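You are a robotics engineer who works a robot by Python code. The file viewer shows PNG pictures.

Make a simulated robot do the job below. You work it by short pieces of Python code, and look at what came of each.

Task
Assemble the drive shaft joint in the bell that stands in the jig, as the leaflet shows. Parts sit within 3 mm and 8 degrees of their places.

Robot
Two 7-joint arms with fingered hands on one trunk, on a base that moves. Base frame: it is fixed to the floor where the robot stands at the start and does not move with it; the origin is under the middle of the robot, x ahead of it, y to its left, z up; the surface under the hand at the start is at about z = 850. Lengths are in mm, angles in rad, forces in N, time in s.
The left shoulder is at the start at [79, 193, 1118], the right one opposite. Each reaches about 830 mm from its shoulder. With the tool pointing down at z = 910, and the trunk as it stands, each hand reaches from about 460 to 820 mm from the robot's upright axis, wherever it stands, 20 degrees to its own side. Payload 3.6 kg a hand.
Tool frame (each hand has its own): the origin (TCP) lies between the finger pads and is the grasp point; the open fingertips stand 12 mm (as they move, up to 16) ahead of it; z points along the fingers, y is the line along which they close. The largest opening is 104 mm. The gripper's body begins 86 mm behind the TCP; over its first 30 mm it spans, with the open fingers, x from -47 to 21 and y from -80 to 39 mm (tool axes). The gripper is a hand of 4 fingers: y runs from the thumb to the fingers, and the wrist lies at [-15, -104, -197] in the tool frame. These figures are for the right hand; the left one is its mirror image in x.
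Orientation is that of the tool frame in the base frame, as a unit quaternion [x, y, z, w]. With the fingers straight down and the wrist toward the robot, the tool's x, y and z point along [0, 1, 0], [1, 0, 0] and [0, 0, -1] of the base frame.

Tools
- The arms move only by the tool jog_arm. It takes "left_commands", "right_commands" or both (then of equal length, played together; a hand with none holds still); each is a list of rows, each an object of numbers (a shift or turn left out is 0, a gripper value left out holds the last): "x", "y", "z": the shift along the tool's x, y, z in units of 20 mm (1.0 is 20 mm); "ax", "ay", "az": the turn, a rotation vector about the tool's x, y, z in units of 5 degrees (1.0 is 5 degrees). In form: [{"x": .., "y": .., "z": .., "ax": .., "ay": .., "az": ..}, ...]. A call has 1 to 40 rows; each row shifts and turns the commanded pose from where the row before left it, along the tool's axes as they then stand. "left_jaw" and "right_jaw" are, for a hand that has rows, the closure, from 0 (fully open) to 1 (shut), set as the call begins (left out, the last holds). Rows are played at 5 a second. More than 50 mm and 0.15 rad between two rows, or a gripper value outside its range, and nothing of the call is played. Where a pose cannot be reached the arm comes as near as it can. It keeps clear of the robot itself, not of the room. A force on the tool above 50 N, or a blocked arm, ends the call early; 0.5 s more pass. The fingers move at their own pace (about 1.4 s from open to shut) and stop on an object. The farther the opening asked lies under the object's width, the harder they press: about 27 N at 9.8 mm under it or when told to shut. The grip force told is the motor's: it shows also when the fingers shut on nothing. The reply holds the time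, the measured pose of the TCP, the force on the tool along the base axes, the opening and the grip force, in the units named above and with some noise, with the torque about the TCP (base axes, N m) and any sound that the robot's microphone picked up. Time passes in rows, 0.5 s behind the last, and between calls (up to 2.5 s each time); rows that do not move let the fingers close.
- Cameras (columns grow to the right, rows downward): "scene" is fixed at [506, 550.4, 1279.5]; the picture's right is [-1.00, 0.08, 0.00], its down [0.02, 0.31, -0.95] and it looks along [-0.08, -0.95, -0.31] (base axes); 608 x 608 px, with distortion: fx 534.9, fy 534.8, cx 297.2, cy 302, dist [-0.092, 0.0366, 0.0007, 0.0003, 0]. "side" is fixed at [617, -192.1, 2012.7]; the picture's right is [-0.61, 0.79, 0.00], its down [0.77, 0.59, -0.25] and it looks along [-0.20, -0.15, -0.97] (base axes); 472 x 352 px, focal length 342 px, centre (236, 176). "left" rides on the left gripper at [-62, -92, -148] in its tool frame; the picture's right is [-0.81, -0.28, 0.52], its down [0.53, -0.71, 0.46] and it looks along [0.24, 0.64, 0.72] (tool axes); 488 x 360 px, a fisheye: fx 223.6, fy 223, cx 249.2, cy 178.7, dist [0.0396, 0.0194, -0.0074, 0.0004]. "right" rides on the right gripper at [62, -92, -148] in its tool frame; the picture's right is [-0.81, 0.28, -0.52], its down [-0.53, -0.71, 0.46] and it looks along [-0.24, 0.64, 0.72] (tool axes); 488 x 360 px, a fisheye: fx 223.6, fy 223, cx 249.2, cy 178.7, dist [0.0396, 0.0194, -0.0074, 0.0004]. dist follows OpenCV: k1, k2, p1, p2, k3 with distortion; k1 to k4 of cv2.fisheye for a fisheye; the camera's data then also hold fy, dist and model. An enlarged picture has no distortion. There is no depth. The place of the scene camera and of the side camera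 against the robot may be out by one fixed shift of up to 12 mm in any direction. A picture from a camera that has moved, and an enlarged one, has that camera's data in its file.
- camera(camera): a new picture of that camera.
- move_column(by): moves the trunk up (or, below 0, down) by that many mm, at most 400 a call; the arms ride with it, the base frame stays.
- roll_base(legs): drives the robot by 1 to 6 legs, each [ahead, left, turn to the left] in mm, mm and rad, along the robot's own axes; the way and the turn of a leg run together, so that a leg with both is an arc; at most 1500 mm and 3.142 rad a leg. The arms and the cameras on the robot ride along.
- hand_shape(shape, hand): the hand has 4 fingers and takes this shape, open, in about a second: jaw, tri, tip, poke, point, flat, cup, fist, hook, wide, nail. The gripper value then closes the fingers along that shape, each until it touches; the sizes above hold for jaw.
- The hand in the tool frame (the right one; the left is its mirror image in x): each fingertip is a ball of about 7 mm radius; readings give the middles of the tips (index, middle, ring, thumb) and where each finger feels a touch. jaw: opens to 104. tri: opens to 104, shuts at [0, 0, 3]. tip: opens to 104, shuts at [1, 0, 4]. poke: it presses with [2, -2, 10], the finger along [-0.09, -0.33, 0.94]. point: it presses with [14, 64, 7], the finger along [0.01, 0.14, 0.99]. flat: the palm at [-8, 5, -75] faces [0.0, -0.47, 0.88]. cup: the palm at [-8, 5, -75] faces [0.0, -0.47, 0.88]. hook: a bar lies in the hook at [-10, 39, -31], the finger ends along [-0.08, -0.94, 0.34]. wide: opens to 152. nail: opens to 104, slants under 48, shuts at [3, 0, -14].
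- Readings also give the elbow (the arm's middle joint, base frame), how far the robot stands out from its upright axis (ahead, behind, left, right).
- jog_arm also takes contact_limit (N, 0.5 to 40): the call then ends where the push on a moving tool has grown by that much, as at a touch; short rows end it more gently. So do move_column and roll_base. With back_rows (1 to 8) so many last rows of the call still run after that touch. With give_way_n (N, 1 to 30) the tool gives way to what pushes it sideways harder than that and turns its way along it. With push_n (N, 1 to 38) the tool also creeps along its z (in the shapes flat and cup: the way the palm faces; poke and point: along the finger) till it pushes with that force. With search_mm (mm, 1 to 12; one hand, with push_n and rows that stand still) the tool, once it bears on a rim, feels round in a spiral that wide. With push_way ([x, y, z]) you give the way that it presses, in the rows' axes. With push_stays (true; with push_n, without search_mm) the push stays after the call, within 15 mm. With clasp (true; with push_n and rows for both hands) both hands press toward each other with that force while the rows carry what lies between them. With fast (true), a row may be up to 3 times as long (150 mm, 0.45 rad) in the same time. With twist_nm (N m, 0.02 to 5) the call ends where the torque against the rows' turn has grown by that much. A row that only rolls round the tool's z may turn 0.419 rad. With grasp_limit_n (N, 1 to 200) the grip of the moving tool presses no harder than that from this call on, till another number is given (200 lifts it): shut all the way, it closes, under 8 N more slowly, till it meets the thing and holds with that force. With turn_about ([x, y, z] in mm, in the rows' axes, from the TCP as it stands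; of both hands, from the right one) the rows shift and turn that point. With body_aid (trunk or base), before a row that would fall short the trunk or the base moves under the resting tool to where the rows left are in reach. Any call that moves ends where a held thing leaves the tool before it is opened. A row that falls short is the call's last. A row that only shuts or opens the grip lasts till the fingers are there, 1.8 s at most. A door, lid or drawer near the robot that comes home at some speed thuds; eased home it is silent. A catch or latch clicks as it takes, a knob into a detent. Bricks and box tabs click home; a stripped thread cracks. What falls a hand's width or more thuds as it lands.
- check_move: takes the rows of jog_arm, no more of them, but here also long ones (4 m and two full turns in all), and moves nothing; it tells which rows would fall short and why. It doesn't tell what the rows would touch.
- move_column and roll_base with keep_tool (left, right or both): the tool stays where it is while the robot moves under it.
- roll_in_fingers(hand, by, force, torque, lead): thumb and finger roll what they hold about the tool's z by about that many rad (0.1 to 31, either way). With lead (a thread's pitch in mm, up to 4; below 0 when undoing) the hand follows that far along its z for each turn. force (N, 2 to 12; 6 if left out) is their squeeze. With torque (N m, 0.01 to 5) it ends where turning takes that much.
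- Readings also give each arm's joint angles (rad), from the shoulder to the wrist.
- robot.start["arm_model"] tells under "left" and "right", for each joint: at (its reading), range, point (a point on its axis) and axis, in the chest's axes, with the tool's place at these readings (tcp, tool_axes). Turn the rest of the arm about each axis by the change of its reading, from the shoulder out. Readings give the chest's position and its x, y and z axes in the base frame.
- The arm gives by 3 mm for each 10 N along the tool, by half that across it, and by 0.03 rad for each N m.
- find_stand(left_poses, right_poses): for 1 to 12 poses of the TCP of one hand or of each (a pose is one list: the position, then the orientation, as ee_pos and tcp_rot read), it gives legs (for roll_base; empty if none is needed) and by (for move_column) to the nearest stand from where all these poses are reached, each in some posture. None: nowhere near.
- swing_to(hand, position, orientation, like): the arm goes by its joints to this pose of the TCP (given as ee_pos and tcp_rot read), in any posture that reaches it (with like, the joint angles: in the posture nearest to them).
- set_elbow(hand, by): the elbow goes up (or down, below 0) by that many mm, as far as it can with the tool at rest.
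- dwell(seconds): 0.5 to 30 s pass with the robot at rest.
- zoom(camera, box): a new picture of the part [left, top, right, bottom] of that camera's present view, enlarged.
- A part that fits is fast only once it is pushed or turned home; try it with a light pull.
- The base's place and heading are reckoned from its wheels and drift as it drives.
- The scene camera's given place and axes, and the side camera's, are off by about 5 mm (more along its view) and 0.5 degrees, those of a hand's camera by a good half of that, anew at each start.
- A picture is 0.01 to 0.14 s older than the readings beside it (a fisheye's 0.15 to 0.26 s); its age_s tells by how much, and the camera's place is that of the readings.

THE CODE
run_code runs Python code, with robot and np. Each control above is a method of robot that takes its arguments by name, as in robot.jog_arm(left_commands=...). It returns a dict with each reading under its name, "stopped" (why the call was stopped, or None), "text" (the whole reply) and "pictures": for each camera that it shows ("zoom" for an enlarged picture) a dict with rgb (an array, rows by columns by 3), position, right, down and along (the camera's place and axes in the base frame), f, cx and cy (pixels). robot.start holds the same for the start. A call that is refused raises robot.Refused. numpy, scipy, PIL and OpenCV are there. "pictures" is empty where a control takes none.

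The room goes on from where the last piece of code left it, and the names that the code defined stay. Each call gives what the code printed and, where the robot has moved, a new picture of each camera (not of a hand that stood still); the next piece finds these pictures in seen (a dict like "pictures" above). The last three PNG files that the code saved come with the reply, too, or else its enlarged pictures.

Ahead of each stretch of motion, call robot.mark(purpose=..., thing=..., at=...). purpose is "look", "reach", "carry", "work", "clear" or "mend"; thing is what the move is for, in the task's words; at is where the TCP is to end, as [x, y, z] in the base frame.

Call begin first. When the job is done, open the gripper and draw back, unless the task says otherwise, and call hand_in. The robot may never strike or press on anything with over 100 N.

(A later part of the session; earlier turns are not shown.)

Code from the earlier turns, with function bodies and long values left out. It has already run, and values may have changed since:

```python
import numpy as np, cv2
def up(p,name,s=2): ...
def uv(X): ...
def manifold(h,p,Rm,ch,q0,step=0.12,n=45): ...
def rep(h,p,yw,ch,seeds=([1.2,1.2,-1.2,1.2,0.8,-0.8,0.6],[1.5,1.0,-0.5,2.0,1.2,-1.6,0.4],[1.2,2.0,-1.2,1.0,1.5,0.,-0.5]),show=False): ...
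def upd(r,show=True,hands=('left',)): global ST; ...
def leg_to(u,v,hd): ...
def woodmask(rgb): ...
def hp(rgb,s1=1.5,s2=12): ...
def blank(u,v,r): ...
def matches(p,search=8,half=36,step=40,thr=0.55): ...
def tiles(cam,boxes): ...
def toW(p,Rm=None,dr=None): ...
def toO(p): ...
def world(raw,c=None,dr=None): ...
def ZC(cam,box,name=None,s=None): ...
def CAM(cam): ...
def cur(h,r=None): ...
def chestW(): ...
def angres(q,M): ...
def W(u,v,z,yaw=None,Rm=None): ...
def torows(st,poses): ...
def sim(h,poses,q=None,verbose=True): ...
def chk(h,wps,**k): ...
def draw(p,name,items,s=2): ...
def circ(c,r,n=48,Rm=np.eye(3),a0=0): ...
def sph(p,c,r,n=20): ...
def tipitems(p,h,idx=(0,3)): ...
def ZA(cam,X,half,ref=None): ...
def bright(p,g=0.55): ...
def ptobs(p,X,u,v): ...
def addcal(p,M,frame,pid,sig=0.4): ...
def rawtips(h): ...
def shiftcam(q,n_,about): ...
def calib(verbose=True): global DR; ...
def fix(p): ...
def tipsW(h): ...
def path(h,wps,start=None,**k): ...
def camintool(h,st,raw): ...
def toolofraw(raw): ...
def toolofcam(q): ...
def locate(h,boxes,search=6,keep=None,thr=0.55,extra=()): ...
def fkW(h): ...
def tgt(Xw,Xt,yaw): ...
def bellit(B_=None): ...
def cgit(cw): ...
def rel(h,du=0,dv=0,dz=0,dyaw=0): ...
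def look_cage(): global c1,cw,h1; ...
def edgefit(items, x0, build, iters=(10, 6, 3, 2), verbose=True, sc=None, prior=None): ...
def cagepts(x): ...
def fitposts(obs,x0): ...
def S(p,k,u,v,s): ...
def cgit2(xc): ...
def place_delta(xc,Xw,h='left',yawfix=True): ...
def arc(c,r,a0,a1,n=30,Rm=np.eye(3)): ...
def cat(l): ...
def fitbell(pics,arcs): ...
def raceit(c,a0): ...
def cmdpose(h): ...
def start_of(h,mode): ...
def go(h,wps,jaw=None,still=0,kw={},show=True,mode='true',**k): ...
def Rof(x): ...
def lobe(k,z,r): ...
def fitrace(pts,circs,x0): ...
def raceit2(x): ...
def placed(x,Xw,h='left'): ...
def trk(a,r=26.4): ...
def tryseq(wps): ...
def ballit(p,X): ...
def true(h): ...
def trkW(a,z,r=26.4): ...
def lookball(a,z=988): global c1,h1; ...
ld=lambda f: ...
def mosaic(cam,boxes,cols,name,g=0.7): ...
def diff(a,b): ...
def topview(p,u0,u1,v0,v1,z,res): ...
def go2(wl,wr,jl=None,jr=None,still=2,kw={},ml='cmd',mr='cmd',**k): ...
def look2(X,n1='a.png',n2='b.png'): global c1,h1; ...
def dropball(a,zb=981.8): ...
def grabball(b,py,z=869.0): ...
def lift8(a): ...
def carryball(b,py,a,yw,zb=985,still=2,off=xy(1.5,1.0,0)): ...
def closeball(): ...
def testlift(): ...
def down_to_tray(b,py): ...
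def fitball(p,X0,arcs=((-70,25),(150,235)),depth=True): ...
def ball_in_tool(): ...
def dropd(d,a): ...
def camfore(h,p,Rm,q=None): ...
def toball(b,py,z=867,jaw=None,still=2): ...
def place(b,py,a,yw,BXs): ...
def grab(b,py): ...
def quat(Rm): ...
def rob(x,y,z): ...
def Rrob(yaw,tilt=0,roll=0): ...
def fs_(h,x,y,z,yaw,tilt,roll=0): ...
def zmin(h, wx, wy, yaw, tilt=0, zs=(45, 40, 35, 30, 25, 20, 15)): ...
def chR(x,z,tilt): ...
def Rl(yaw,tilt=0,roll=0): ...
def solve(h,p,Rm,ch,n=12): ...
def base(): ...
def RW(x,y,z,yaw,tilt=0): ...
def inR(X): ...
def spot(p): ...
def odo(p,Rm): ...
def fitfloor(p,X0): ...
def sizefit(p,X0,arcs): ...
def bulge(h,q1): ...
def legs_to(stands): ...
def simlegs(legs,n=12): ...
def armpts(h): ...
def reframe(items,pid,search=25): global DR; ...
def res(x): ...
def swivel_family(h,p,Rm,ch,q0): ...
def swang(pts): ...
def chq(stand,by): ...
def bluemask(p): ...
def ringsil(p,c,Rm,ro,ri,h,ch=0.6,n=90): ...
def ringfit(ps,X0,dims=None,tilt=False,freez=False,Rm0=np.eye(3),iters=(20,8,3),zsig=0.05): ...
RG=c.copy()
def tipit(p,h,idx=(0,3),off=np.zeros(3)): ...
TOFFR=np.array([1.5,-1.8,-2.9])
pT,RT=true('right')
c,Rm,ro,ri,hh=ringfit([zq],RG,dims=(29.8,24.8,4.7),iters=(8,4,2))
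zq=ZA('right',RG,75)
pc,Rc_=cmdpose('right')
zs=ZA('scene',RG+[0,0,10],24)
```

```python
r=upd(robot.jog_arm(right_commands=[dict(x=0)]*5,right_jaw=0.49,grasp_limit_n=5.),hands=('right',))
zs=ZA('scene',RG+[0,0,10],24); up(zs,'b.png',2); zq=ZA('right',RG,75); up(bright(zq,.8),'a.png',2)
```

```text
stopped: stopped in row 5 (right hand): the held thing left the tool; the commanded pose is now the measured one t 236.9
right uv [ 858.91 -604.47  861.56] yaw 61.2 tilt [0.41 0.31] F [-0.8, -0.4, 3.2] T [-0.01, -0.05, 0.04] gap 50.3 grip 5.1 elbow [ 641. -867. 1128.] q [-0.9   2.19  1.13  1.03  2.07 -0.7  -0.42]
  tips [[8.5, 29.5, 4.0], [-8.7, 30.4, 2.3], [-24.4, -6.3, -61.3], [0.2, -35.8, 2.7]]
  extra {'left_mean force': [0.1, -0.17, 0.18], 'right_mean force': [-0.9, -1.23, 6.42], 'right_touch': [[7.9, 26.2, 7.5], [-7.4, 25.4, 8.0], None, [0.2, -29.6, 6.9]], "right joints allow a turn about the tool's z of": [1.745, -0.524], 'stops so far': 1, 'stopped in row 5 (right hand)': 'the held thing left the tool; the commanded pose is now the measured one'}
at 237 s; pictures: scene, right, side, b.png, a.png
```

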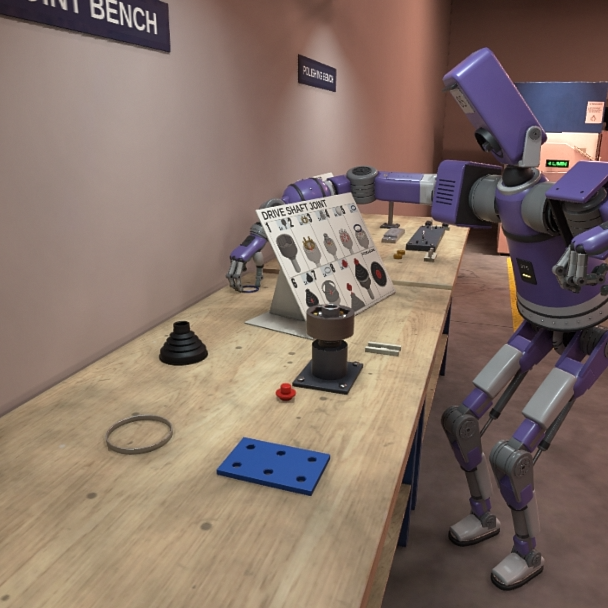

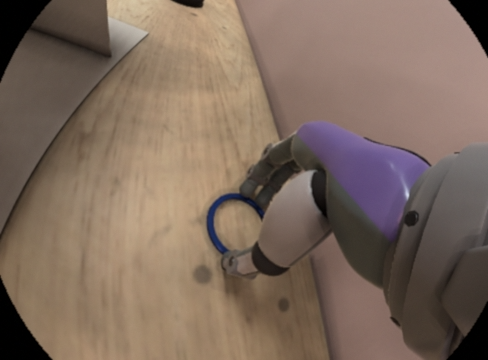

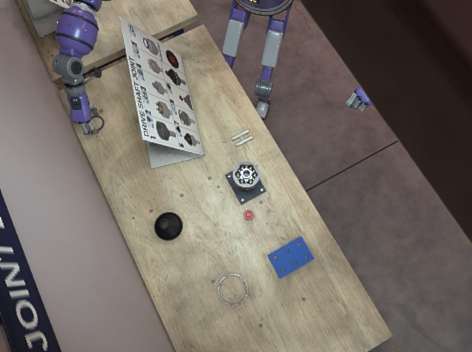

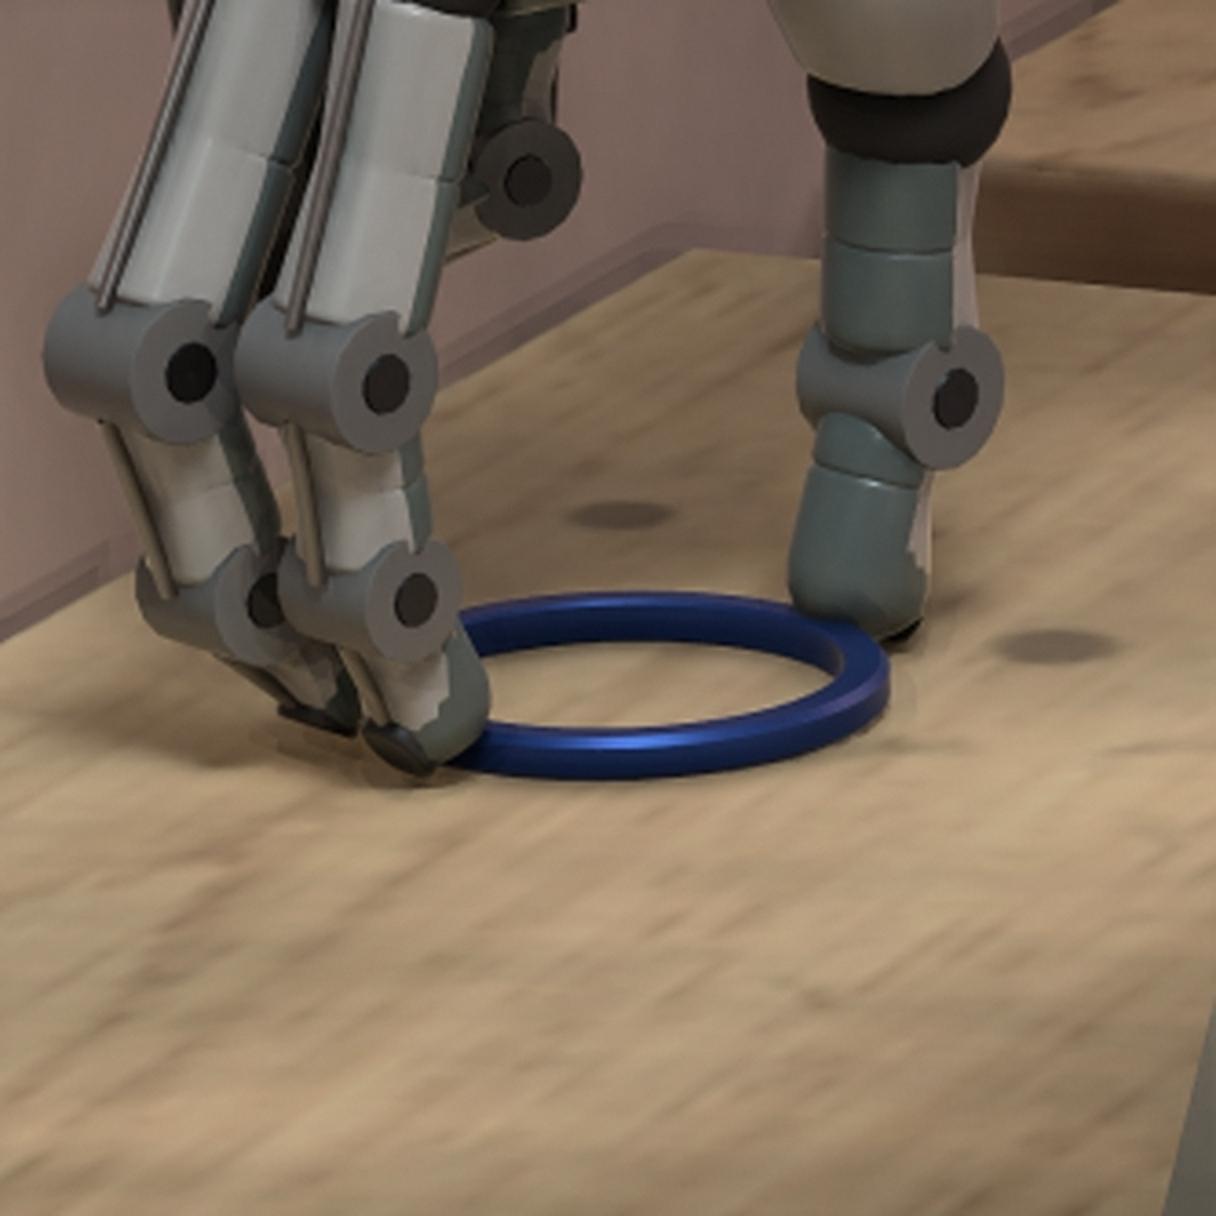

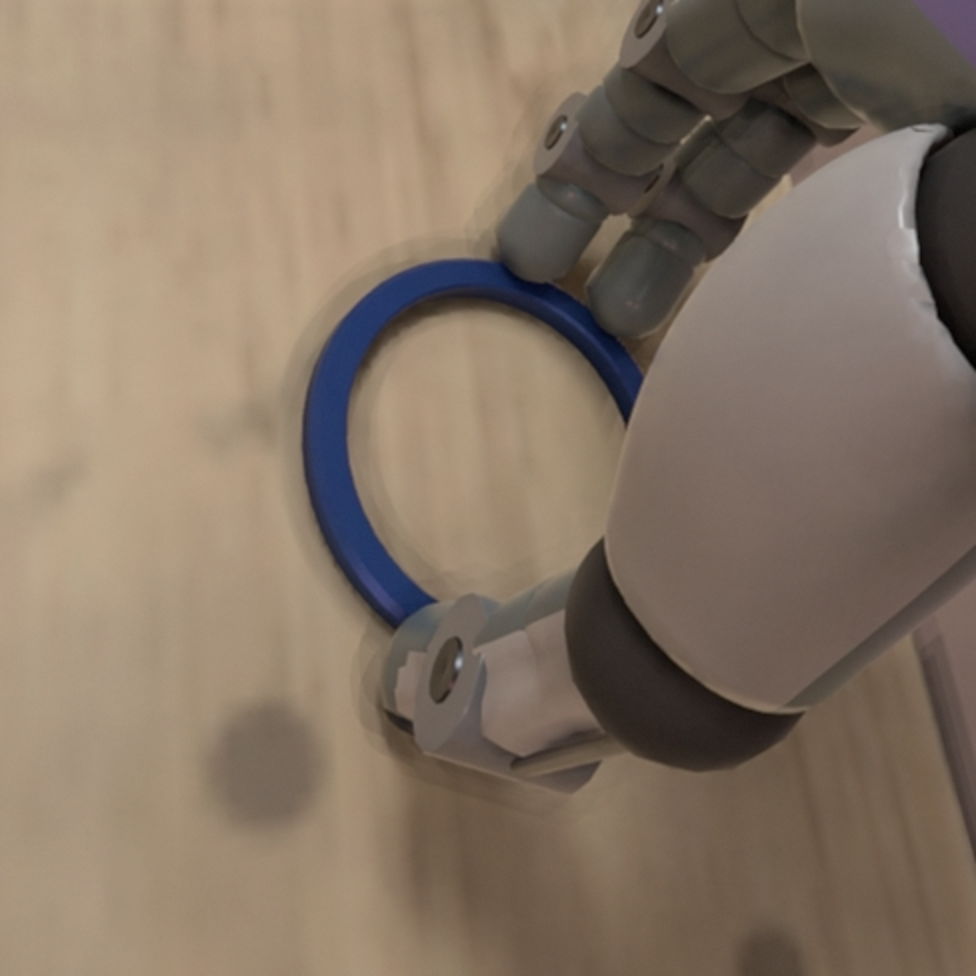

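```python
robot.mark(purpose='mend',thing='blue ring',at=[float(c) for c in toO(RG-[0,0,6])])
r=upd(robot.jog_arm(right_commands=[dict(z=-0.15,ax=0.1),dict(z=-0.15)],right_jaw=0.3),show=False)
r=upd(robot.hand_shape(shape='nail',hand='right'),show=False)
r=upd(robot.jog_arm(right_commands=[dict(x=0)],right_jaw=0.44),hands=('right',)); print(uv(cmdpose('right')[0]),np.degrees(cmdpose('right')[1][:2,2]))
def ringlook(search=(8,4,2)):
    global RG
    locate('right',[[120,60,240,180],[90,170,200,290],[130,290,300,360]])
    zs=ZA('scene',RG+[0,0,10],24); zq=fix(ZA('right',RG,75)); pT,RT=true('right')
    c,Rm,ro,ri,hh=ringfit([zq],RG,dims=(29.8,24.8,4.7),iters=search); RG=c; print(uv(c),'ring in tool',RT.T@(c-pT)-TOFFR)
    draw(bright(zq,.8),'a.png',[(ringsil(zq,c,Rm,ro,ri,hh)[0],(0,255,0))]+tipit(zq,'right',(0,3),TOFFR),2); draw(zs,'b.png',tipit(zs,'right',(0,3),TOFFR),2)
ringlook((14,6,2))
```

```text
stopped: None t 240.1
right uv [ 859.78 -604.97  865.76] yaw 61.2 tilt [0. 0.] F [-0.6, -0.5, 0.3] T [-0.01, -0.02, 0.0] gap 58.8 grip 0.1 elbow [ 644. -867. 1127.] q [-0.88  2.19  1.13  1.02  2.07 -0.72 -0.42]
  tips [[0.3, 35.7, -6.2], [-8.9, -3.0, -47.9], [-25.2, -7.1, -56.0], [-0.2, -37.1, -7.1]]
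  extra {'left_mean force': [-0.02, 0.16, 0.1], 'right_mean force': [0.04, -0.15, -0.01], "right joints allow a turn about the tool's z of": [1.745, -0.349], 'stops so far': 1}
[ 858.89 -605.19  865.48] [0.  0.1]
locate [80, 8, 26] shift uv [ 0.83  0.56 -1.  ] rot [ 0.06 -0.08 -0.13] rms [0.24, 0.14, 0.54] true tcp [ 859.38 -605.2   865.22] fk [ 858.32 -606.54  866.01]
edgefit median px 0.21
[ 856.36 -605.26  851.8 ] ring in tool [ 1.14  0.28 16.31]
at 240 s; pictures: scene, right, side, a.png, b.png
```

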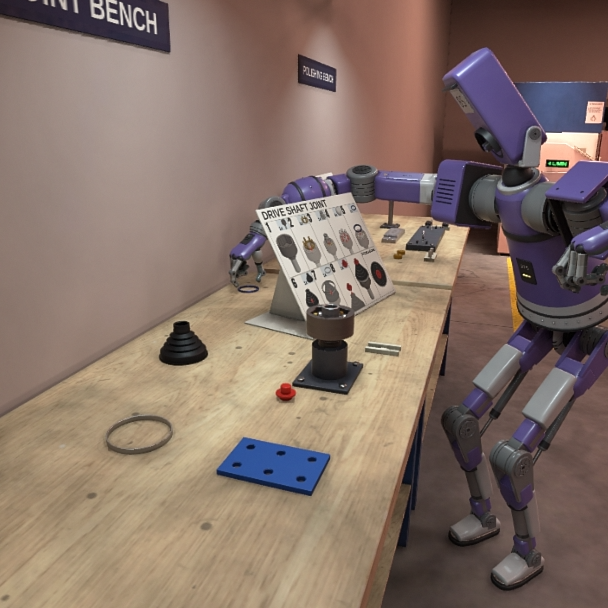

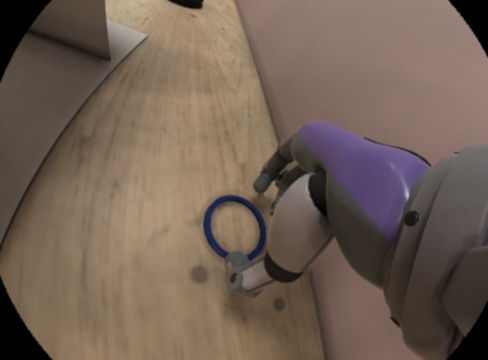

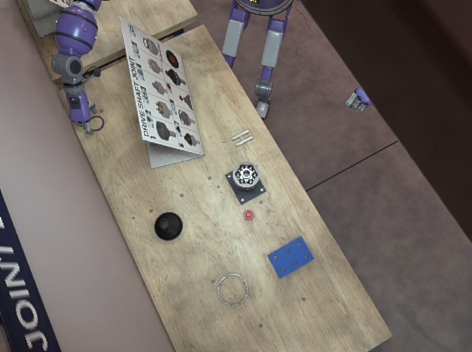

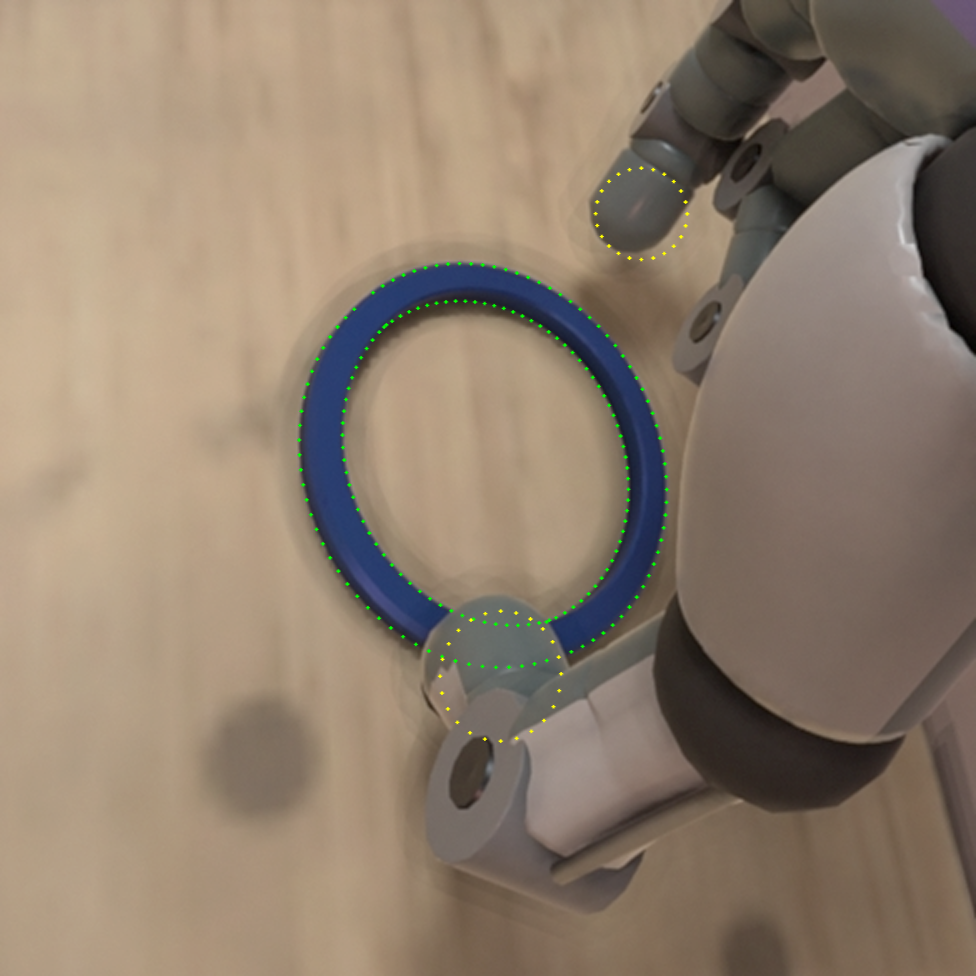

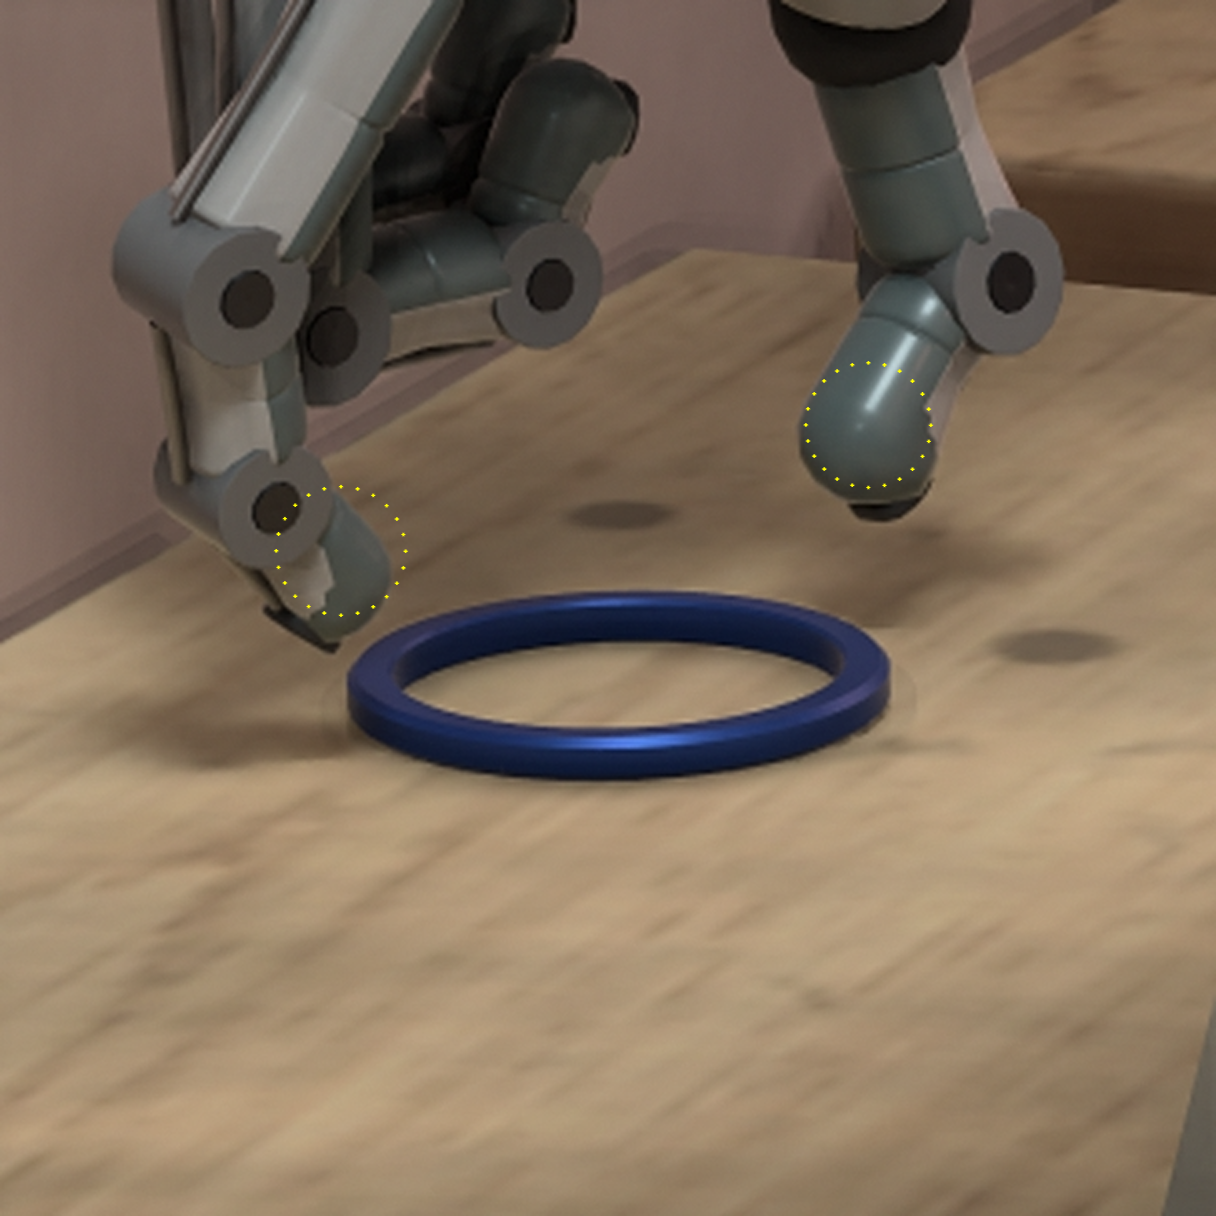

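```python
r=upd(robot.jog_arm(right_commands=[dict(x=0.02,y=0.025,z=0.25),dict(x=0.012,y=0.02,z=0.25),dict(z=0.2),dict(z=0.12),dict(z=0.08),dict(z=0.06)]+[dict(x=0)]*3),hands=('right',))
ringlook()
```

```text
stopped: None t 242.2
right uv [ 858.65 -604.37  849.36] yaw 61.1 tilt [0. 0.] F [-2.1, 0.0, 6.9] T [-0.06, 0.06, 0.01] gap 57.9 grip 0.0 elbow [ 646. -862. 1118.] q [-0.92  2.21  1.13  1.01  2.08 -0.69 -0.43]
  tips [[0.3, 35.7, -6.2], [-8.9, -3.0, -47.9], [-25.2, -7.1, -56.0], [-0.2, -37.1, -7.1]]
  extra {'left_mean force': [-0.28, -0.17, 0.18], 'right_mean force': [-1.16, -0.8, 6.72], 'right_touch': [[3.0, 36.3, 2.5], None, None, [-3.1, -34.7, 1.5]], "right joints allow a turn about the tool's z of": [0.175, -0.349], 'stops so far': 1}
locate [64, 6, 20] shift uv [-0.77  0.93 -1.51] rot [-0.05  0.   -0.04] rms [0.2, 0.16, 0.58] true tcp [ 858.93 -603.84  849.77] fk [ 858.24 -603.09  850.58]
edgefit median px 0.2
[ 856.51 -605.24  851.8 ] ring in tool [-0.06 -0.6   0.87]
at 242 s; pictures: scene, right, side, a.png, b.png
```

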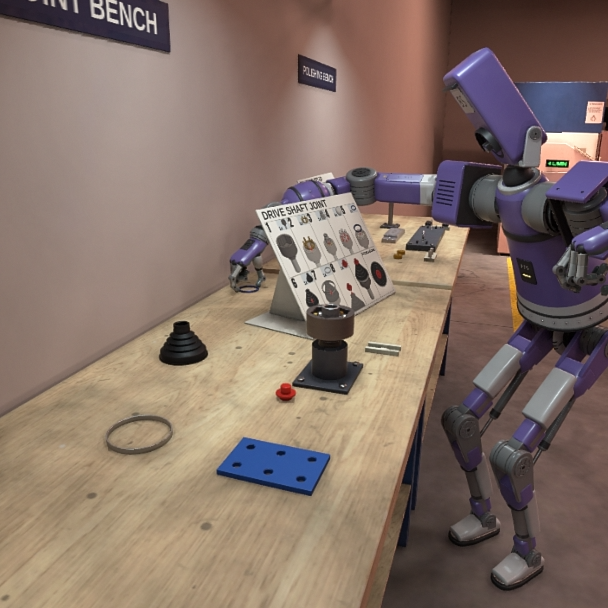

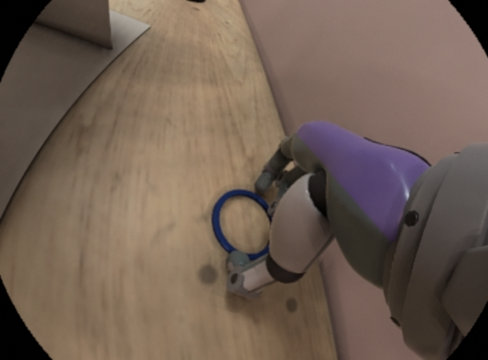

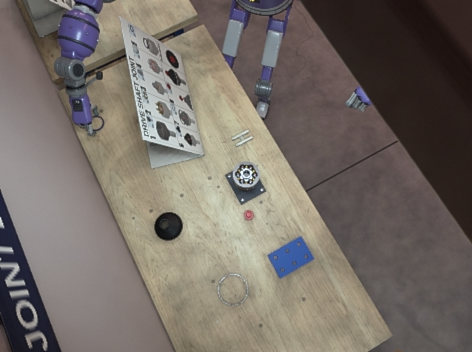

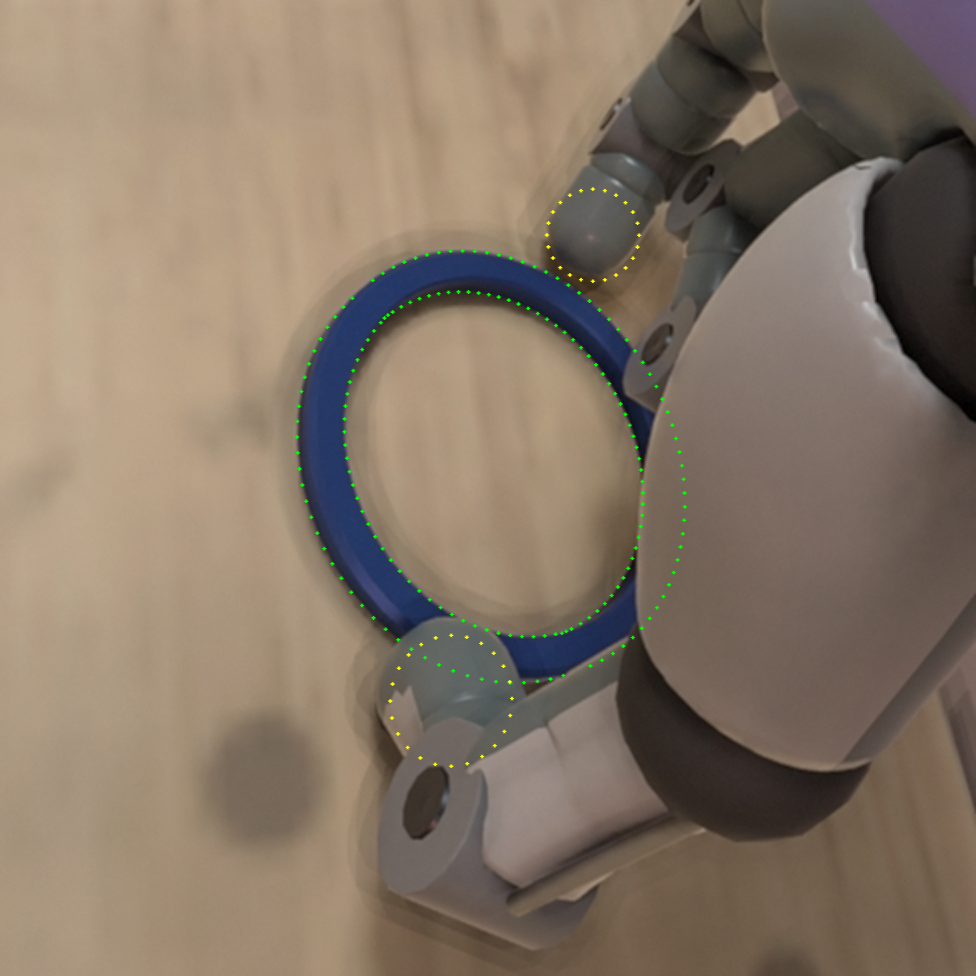

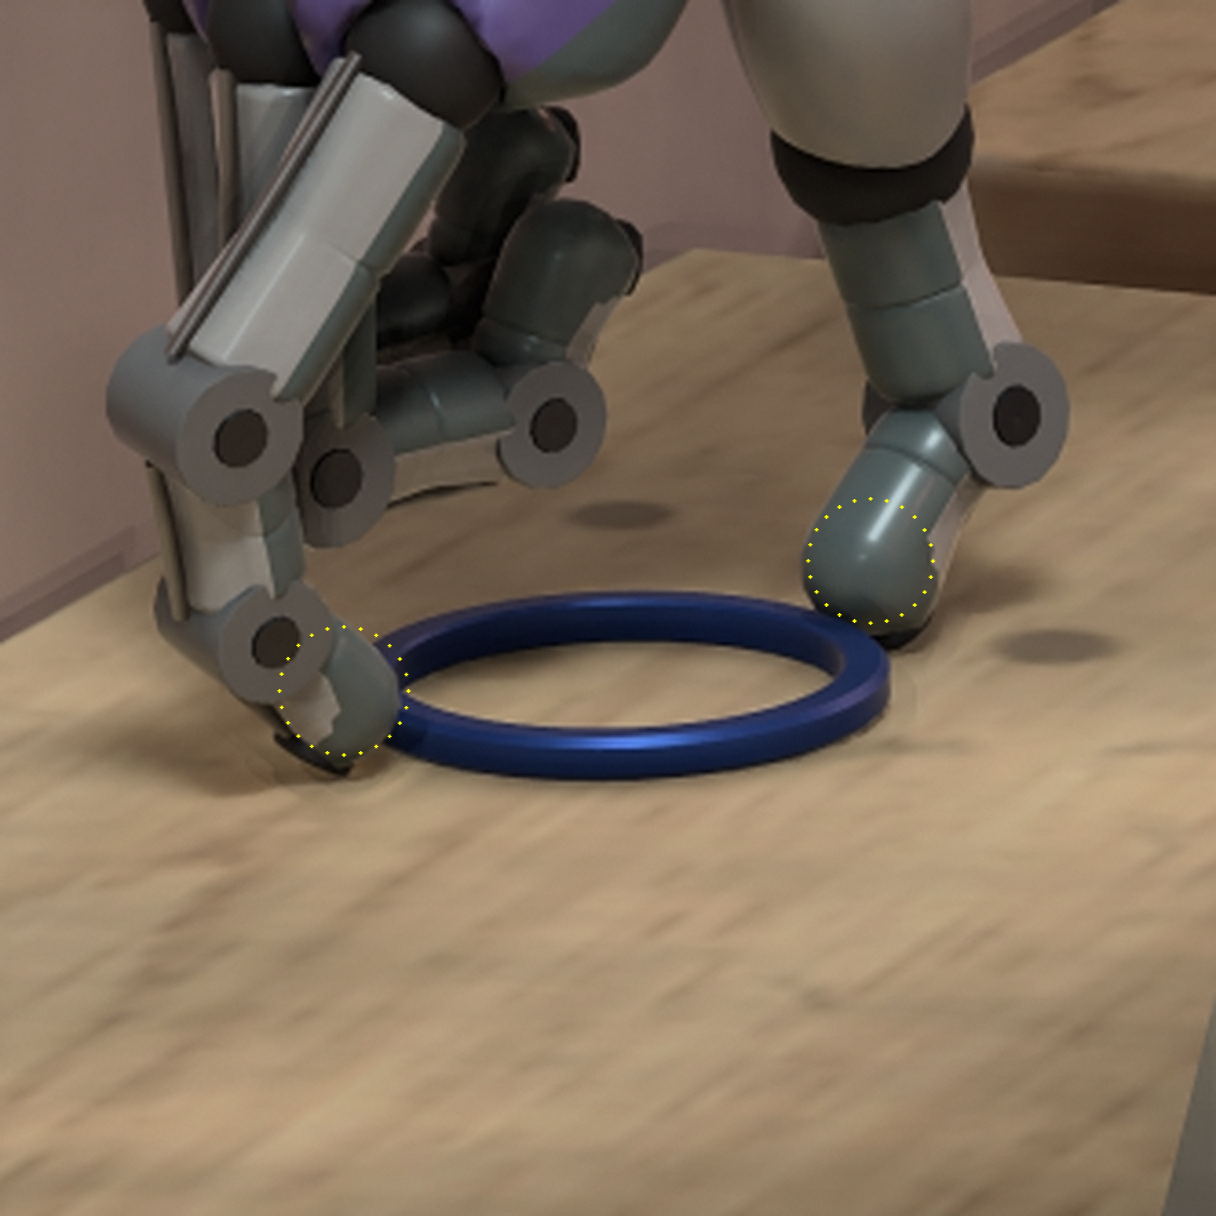

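```python
r=upd(robot.jog_arm(right_commands=[dict(x=0)]*5,right_jaw=0.57,grasp_limit_n=8.),hands=('right',))
zs=ZA('scene',RG+[0,0,10],24); up(zs,'b.png',2); zq=ZA('right',RG,75); up(bright(zq,.8),'a.png',2)
```

```text
stopped: None t 243.4
right uv [ 858.07 -602.55  848.76] yaw 61.2 tilt [0.15 0.05] F [-1.3, 1.1, 2.4] T [0.01, 0.03, 0.02] gap 52.5 grip 4.5 elbow [ 642. -864. 1115.] q [-0.92  2.2   1.13  1.01  2.08 -0.68 -0.44]
  tips [[-0.5, 32.8, -10.8], [-8.9, -4.2, -53.1], [-25.0, -6.7, -60.5], [0.0, -34.0, -10.6]]
  extra {'left_mean force': [-0.12, 0.26, -0.24], 'right_mean force': [-0.35, 0.27, 3.18], 'right_touch': [[-1.0, 30.2, -5.3], None, None, [-2.2, -30.6, -3.9]], "right joints allow a turn about the tool's z of": [0.175, -0.349], 'stops so far': 1}
at 243 s; pictures: scene, right, side, b.png, a.png
```

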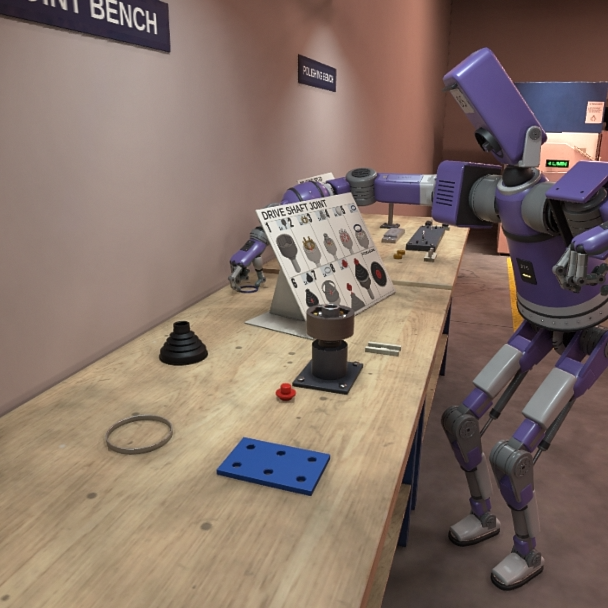

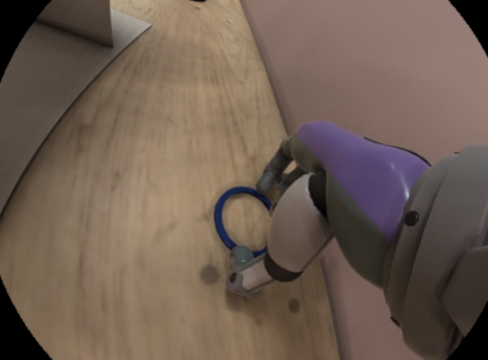

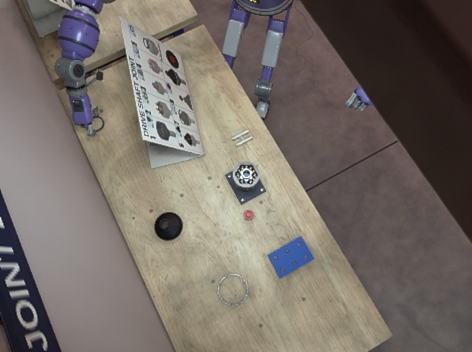

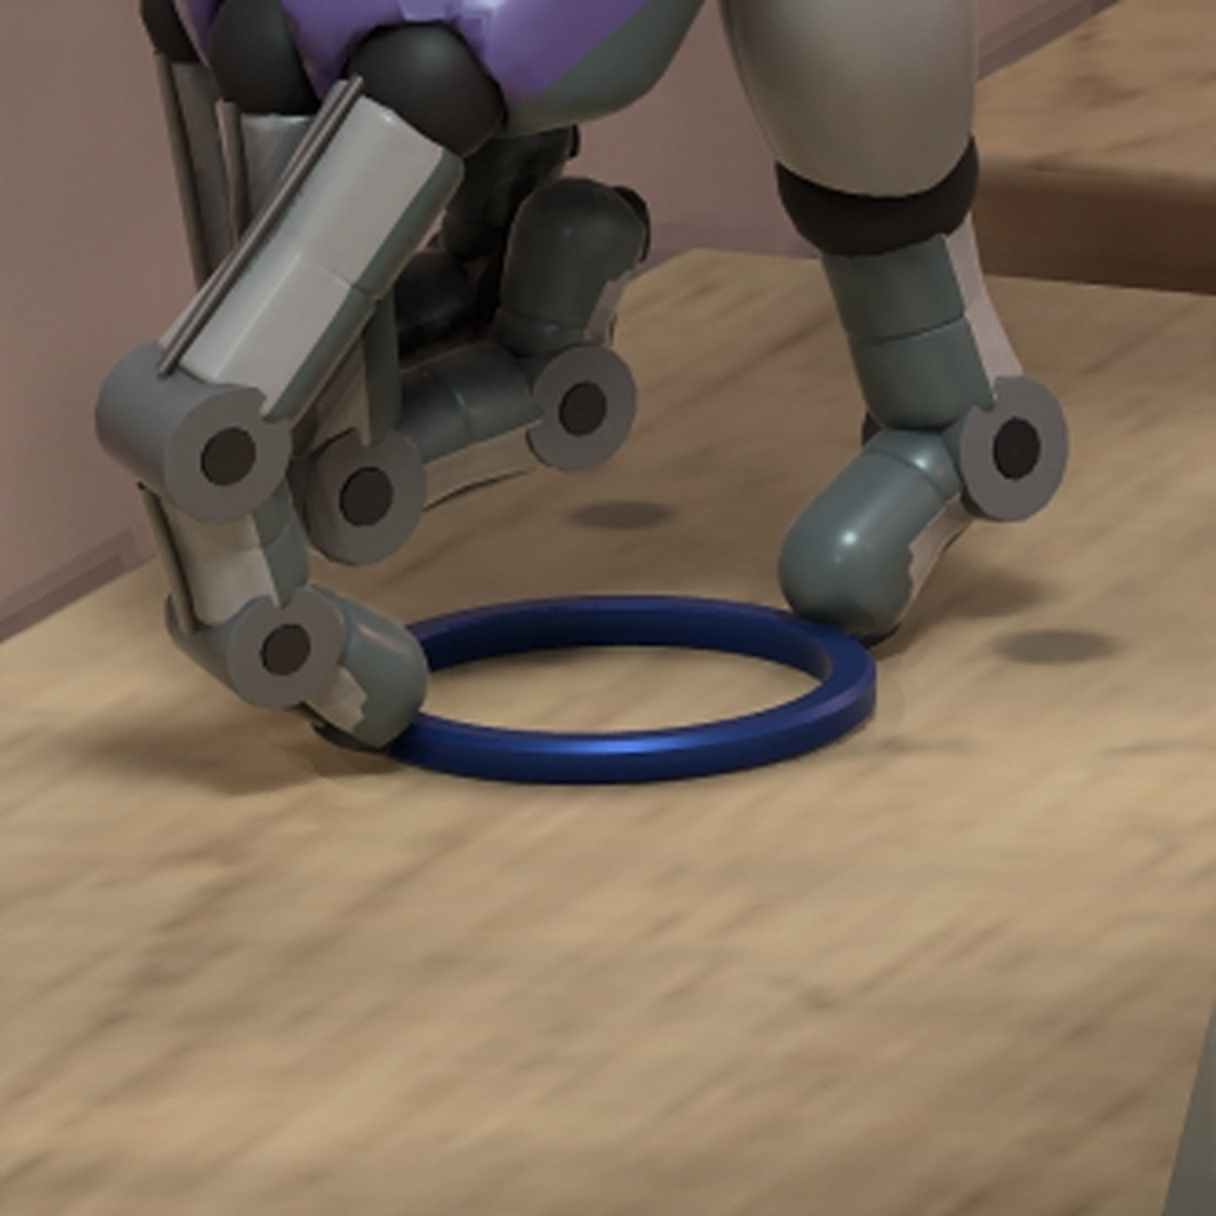

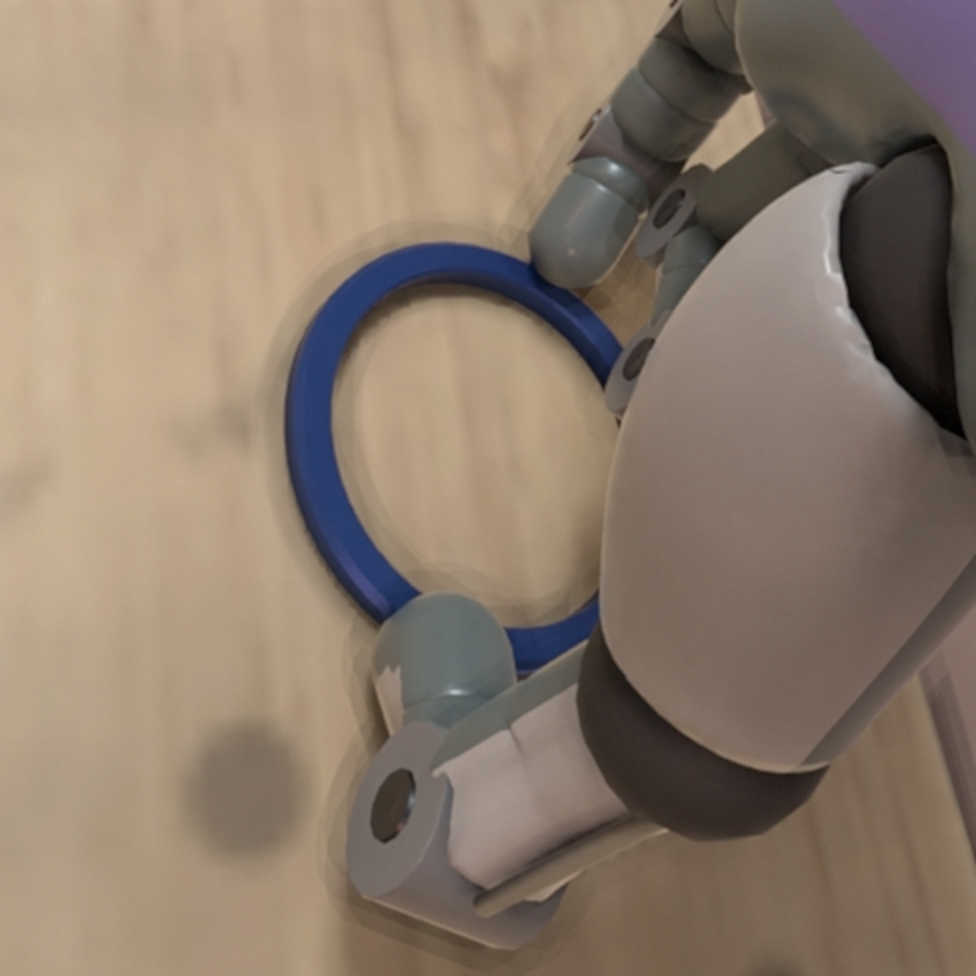

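```python
r=upd(robot.jog_arm(right_commands=[dict(z=-0.15),dict(z=-0.2),dict(z=-0.15)]+[dict(x=0)]*3),hands=('right',))
def ringhand(show=True):
    global RT_ring,RR_ring
    zq=ZC('right',[175,150,315,290]); pT,RT=toolofcam(zq)
    c,Rm,ro,ri,hh=ringfit([zq],pT+RT@(RT_ring+TOFFR),dims=(29.8,24.8,4.7),tilt=True,freez=True,Rm0=RT@RR_ring,iters=(12,6,3))
    RT_ring=RT.T@(c-pT)-TOFFR; RR_ring=RT.T@Rm; print('ring in tool',RT_ring,'normal',np.degrees(RR_ring[:2,2]))
    if show: draw(bright(zq,.8),'a.png',[(ringsil(zq,c,Rm,ro,ri,hh)[0],(0,255,0))],2)
RT_ring=np.array([0,0,-3.]); RR_ring=np.eye(3); ringhand()
zs=ZA('scene',RG+[0,0,10],24); up(zs,'b.png',2)
```

```text
stopped: None t 244.7
right uv [ 858.13 -603.94  856.56] yaw 61.1 tilt [-0.05 -0.1 ] F [0.0, -0.2, 0.1] T [0.01, 0.0, -0.02] gap 52.8 grip 7.9 elbow [ 642. -866. 1122.] q [-0.9   2.2   1.13  1.02  2.08 -0.7  -0.42]
  tips [[-0.5, 32.8, -10.8], [-9.4, -2.0, -57.5], [-25.3, -4.6, -65.5], [0.0, -34.0, -10.6]]
  extra {'left_mean force': [0.21, -0.16, -0.12], 'right_mean force': [0.12, 0.25, 0.07], 'right_touch': [[-1.4, 29.9, -4.3], None, None, [-2.2, -29.6, -3.1]], "right joints allow a turn about the tool's z of": [1.745, -0.349], 'stops so far': 1}
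edgefit median px 0.26
ring in tool [ 0.19  1.19 -1.61] normal [-2.05 -0.15]
at 245 s; pictures: scene, right, side, a.png, b.png
```

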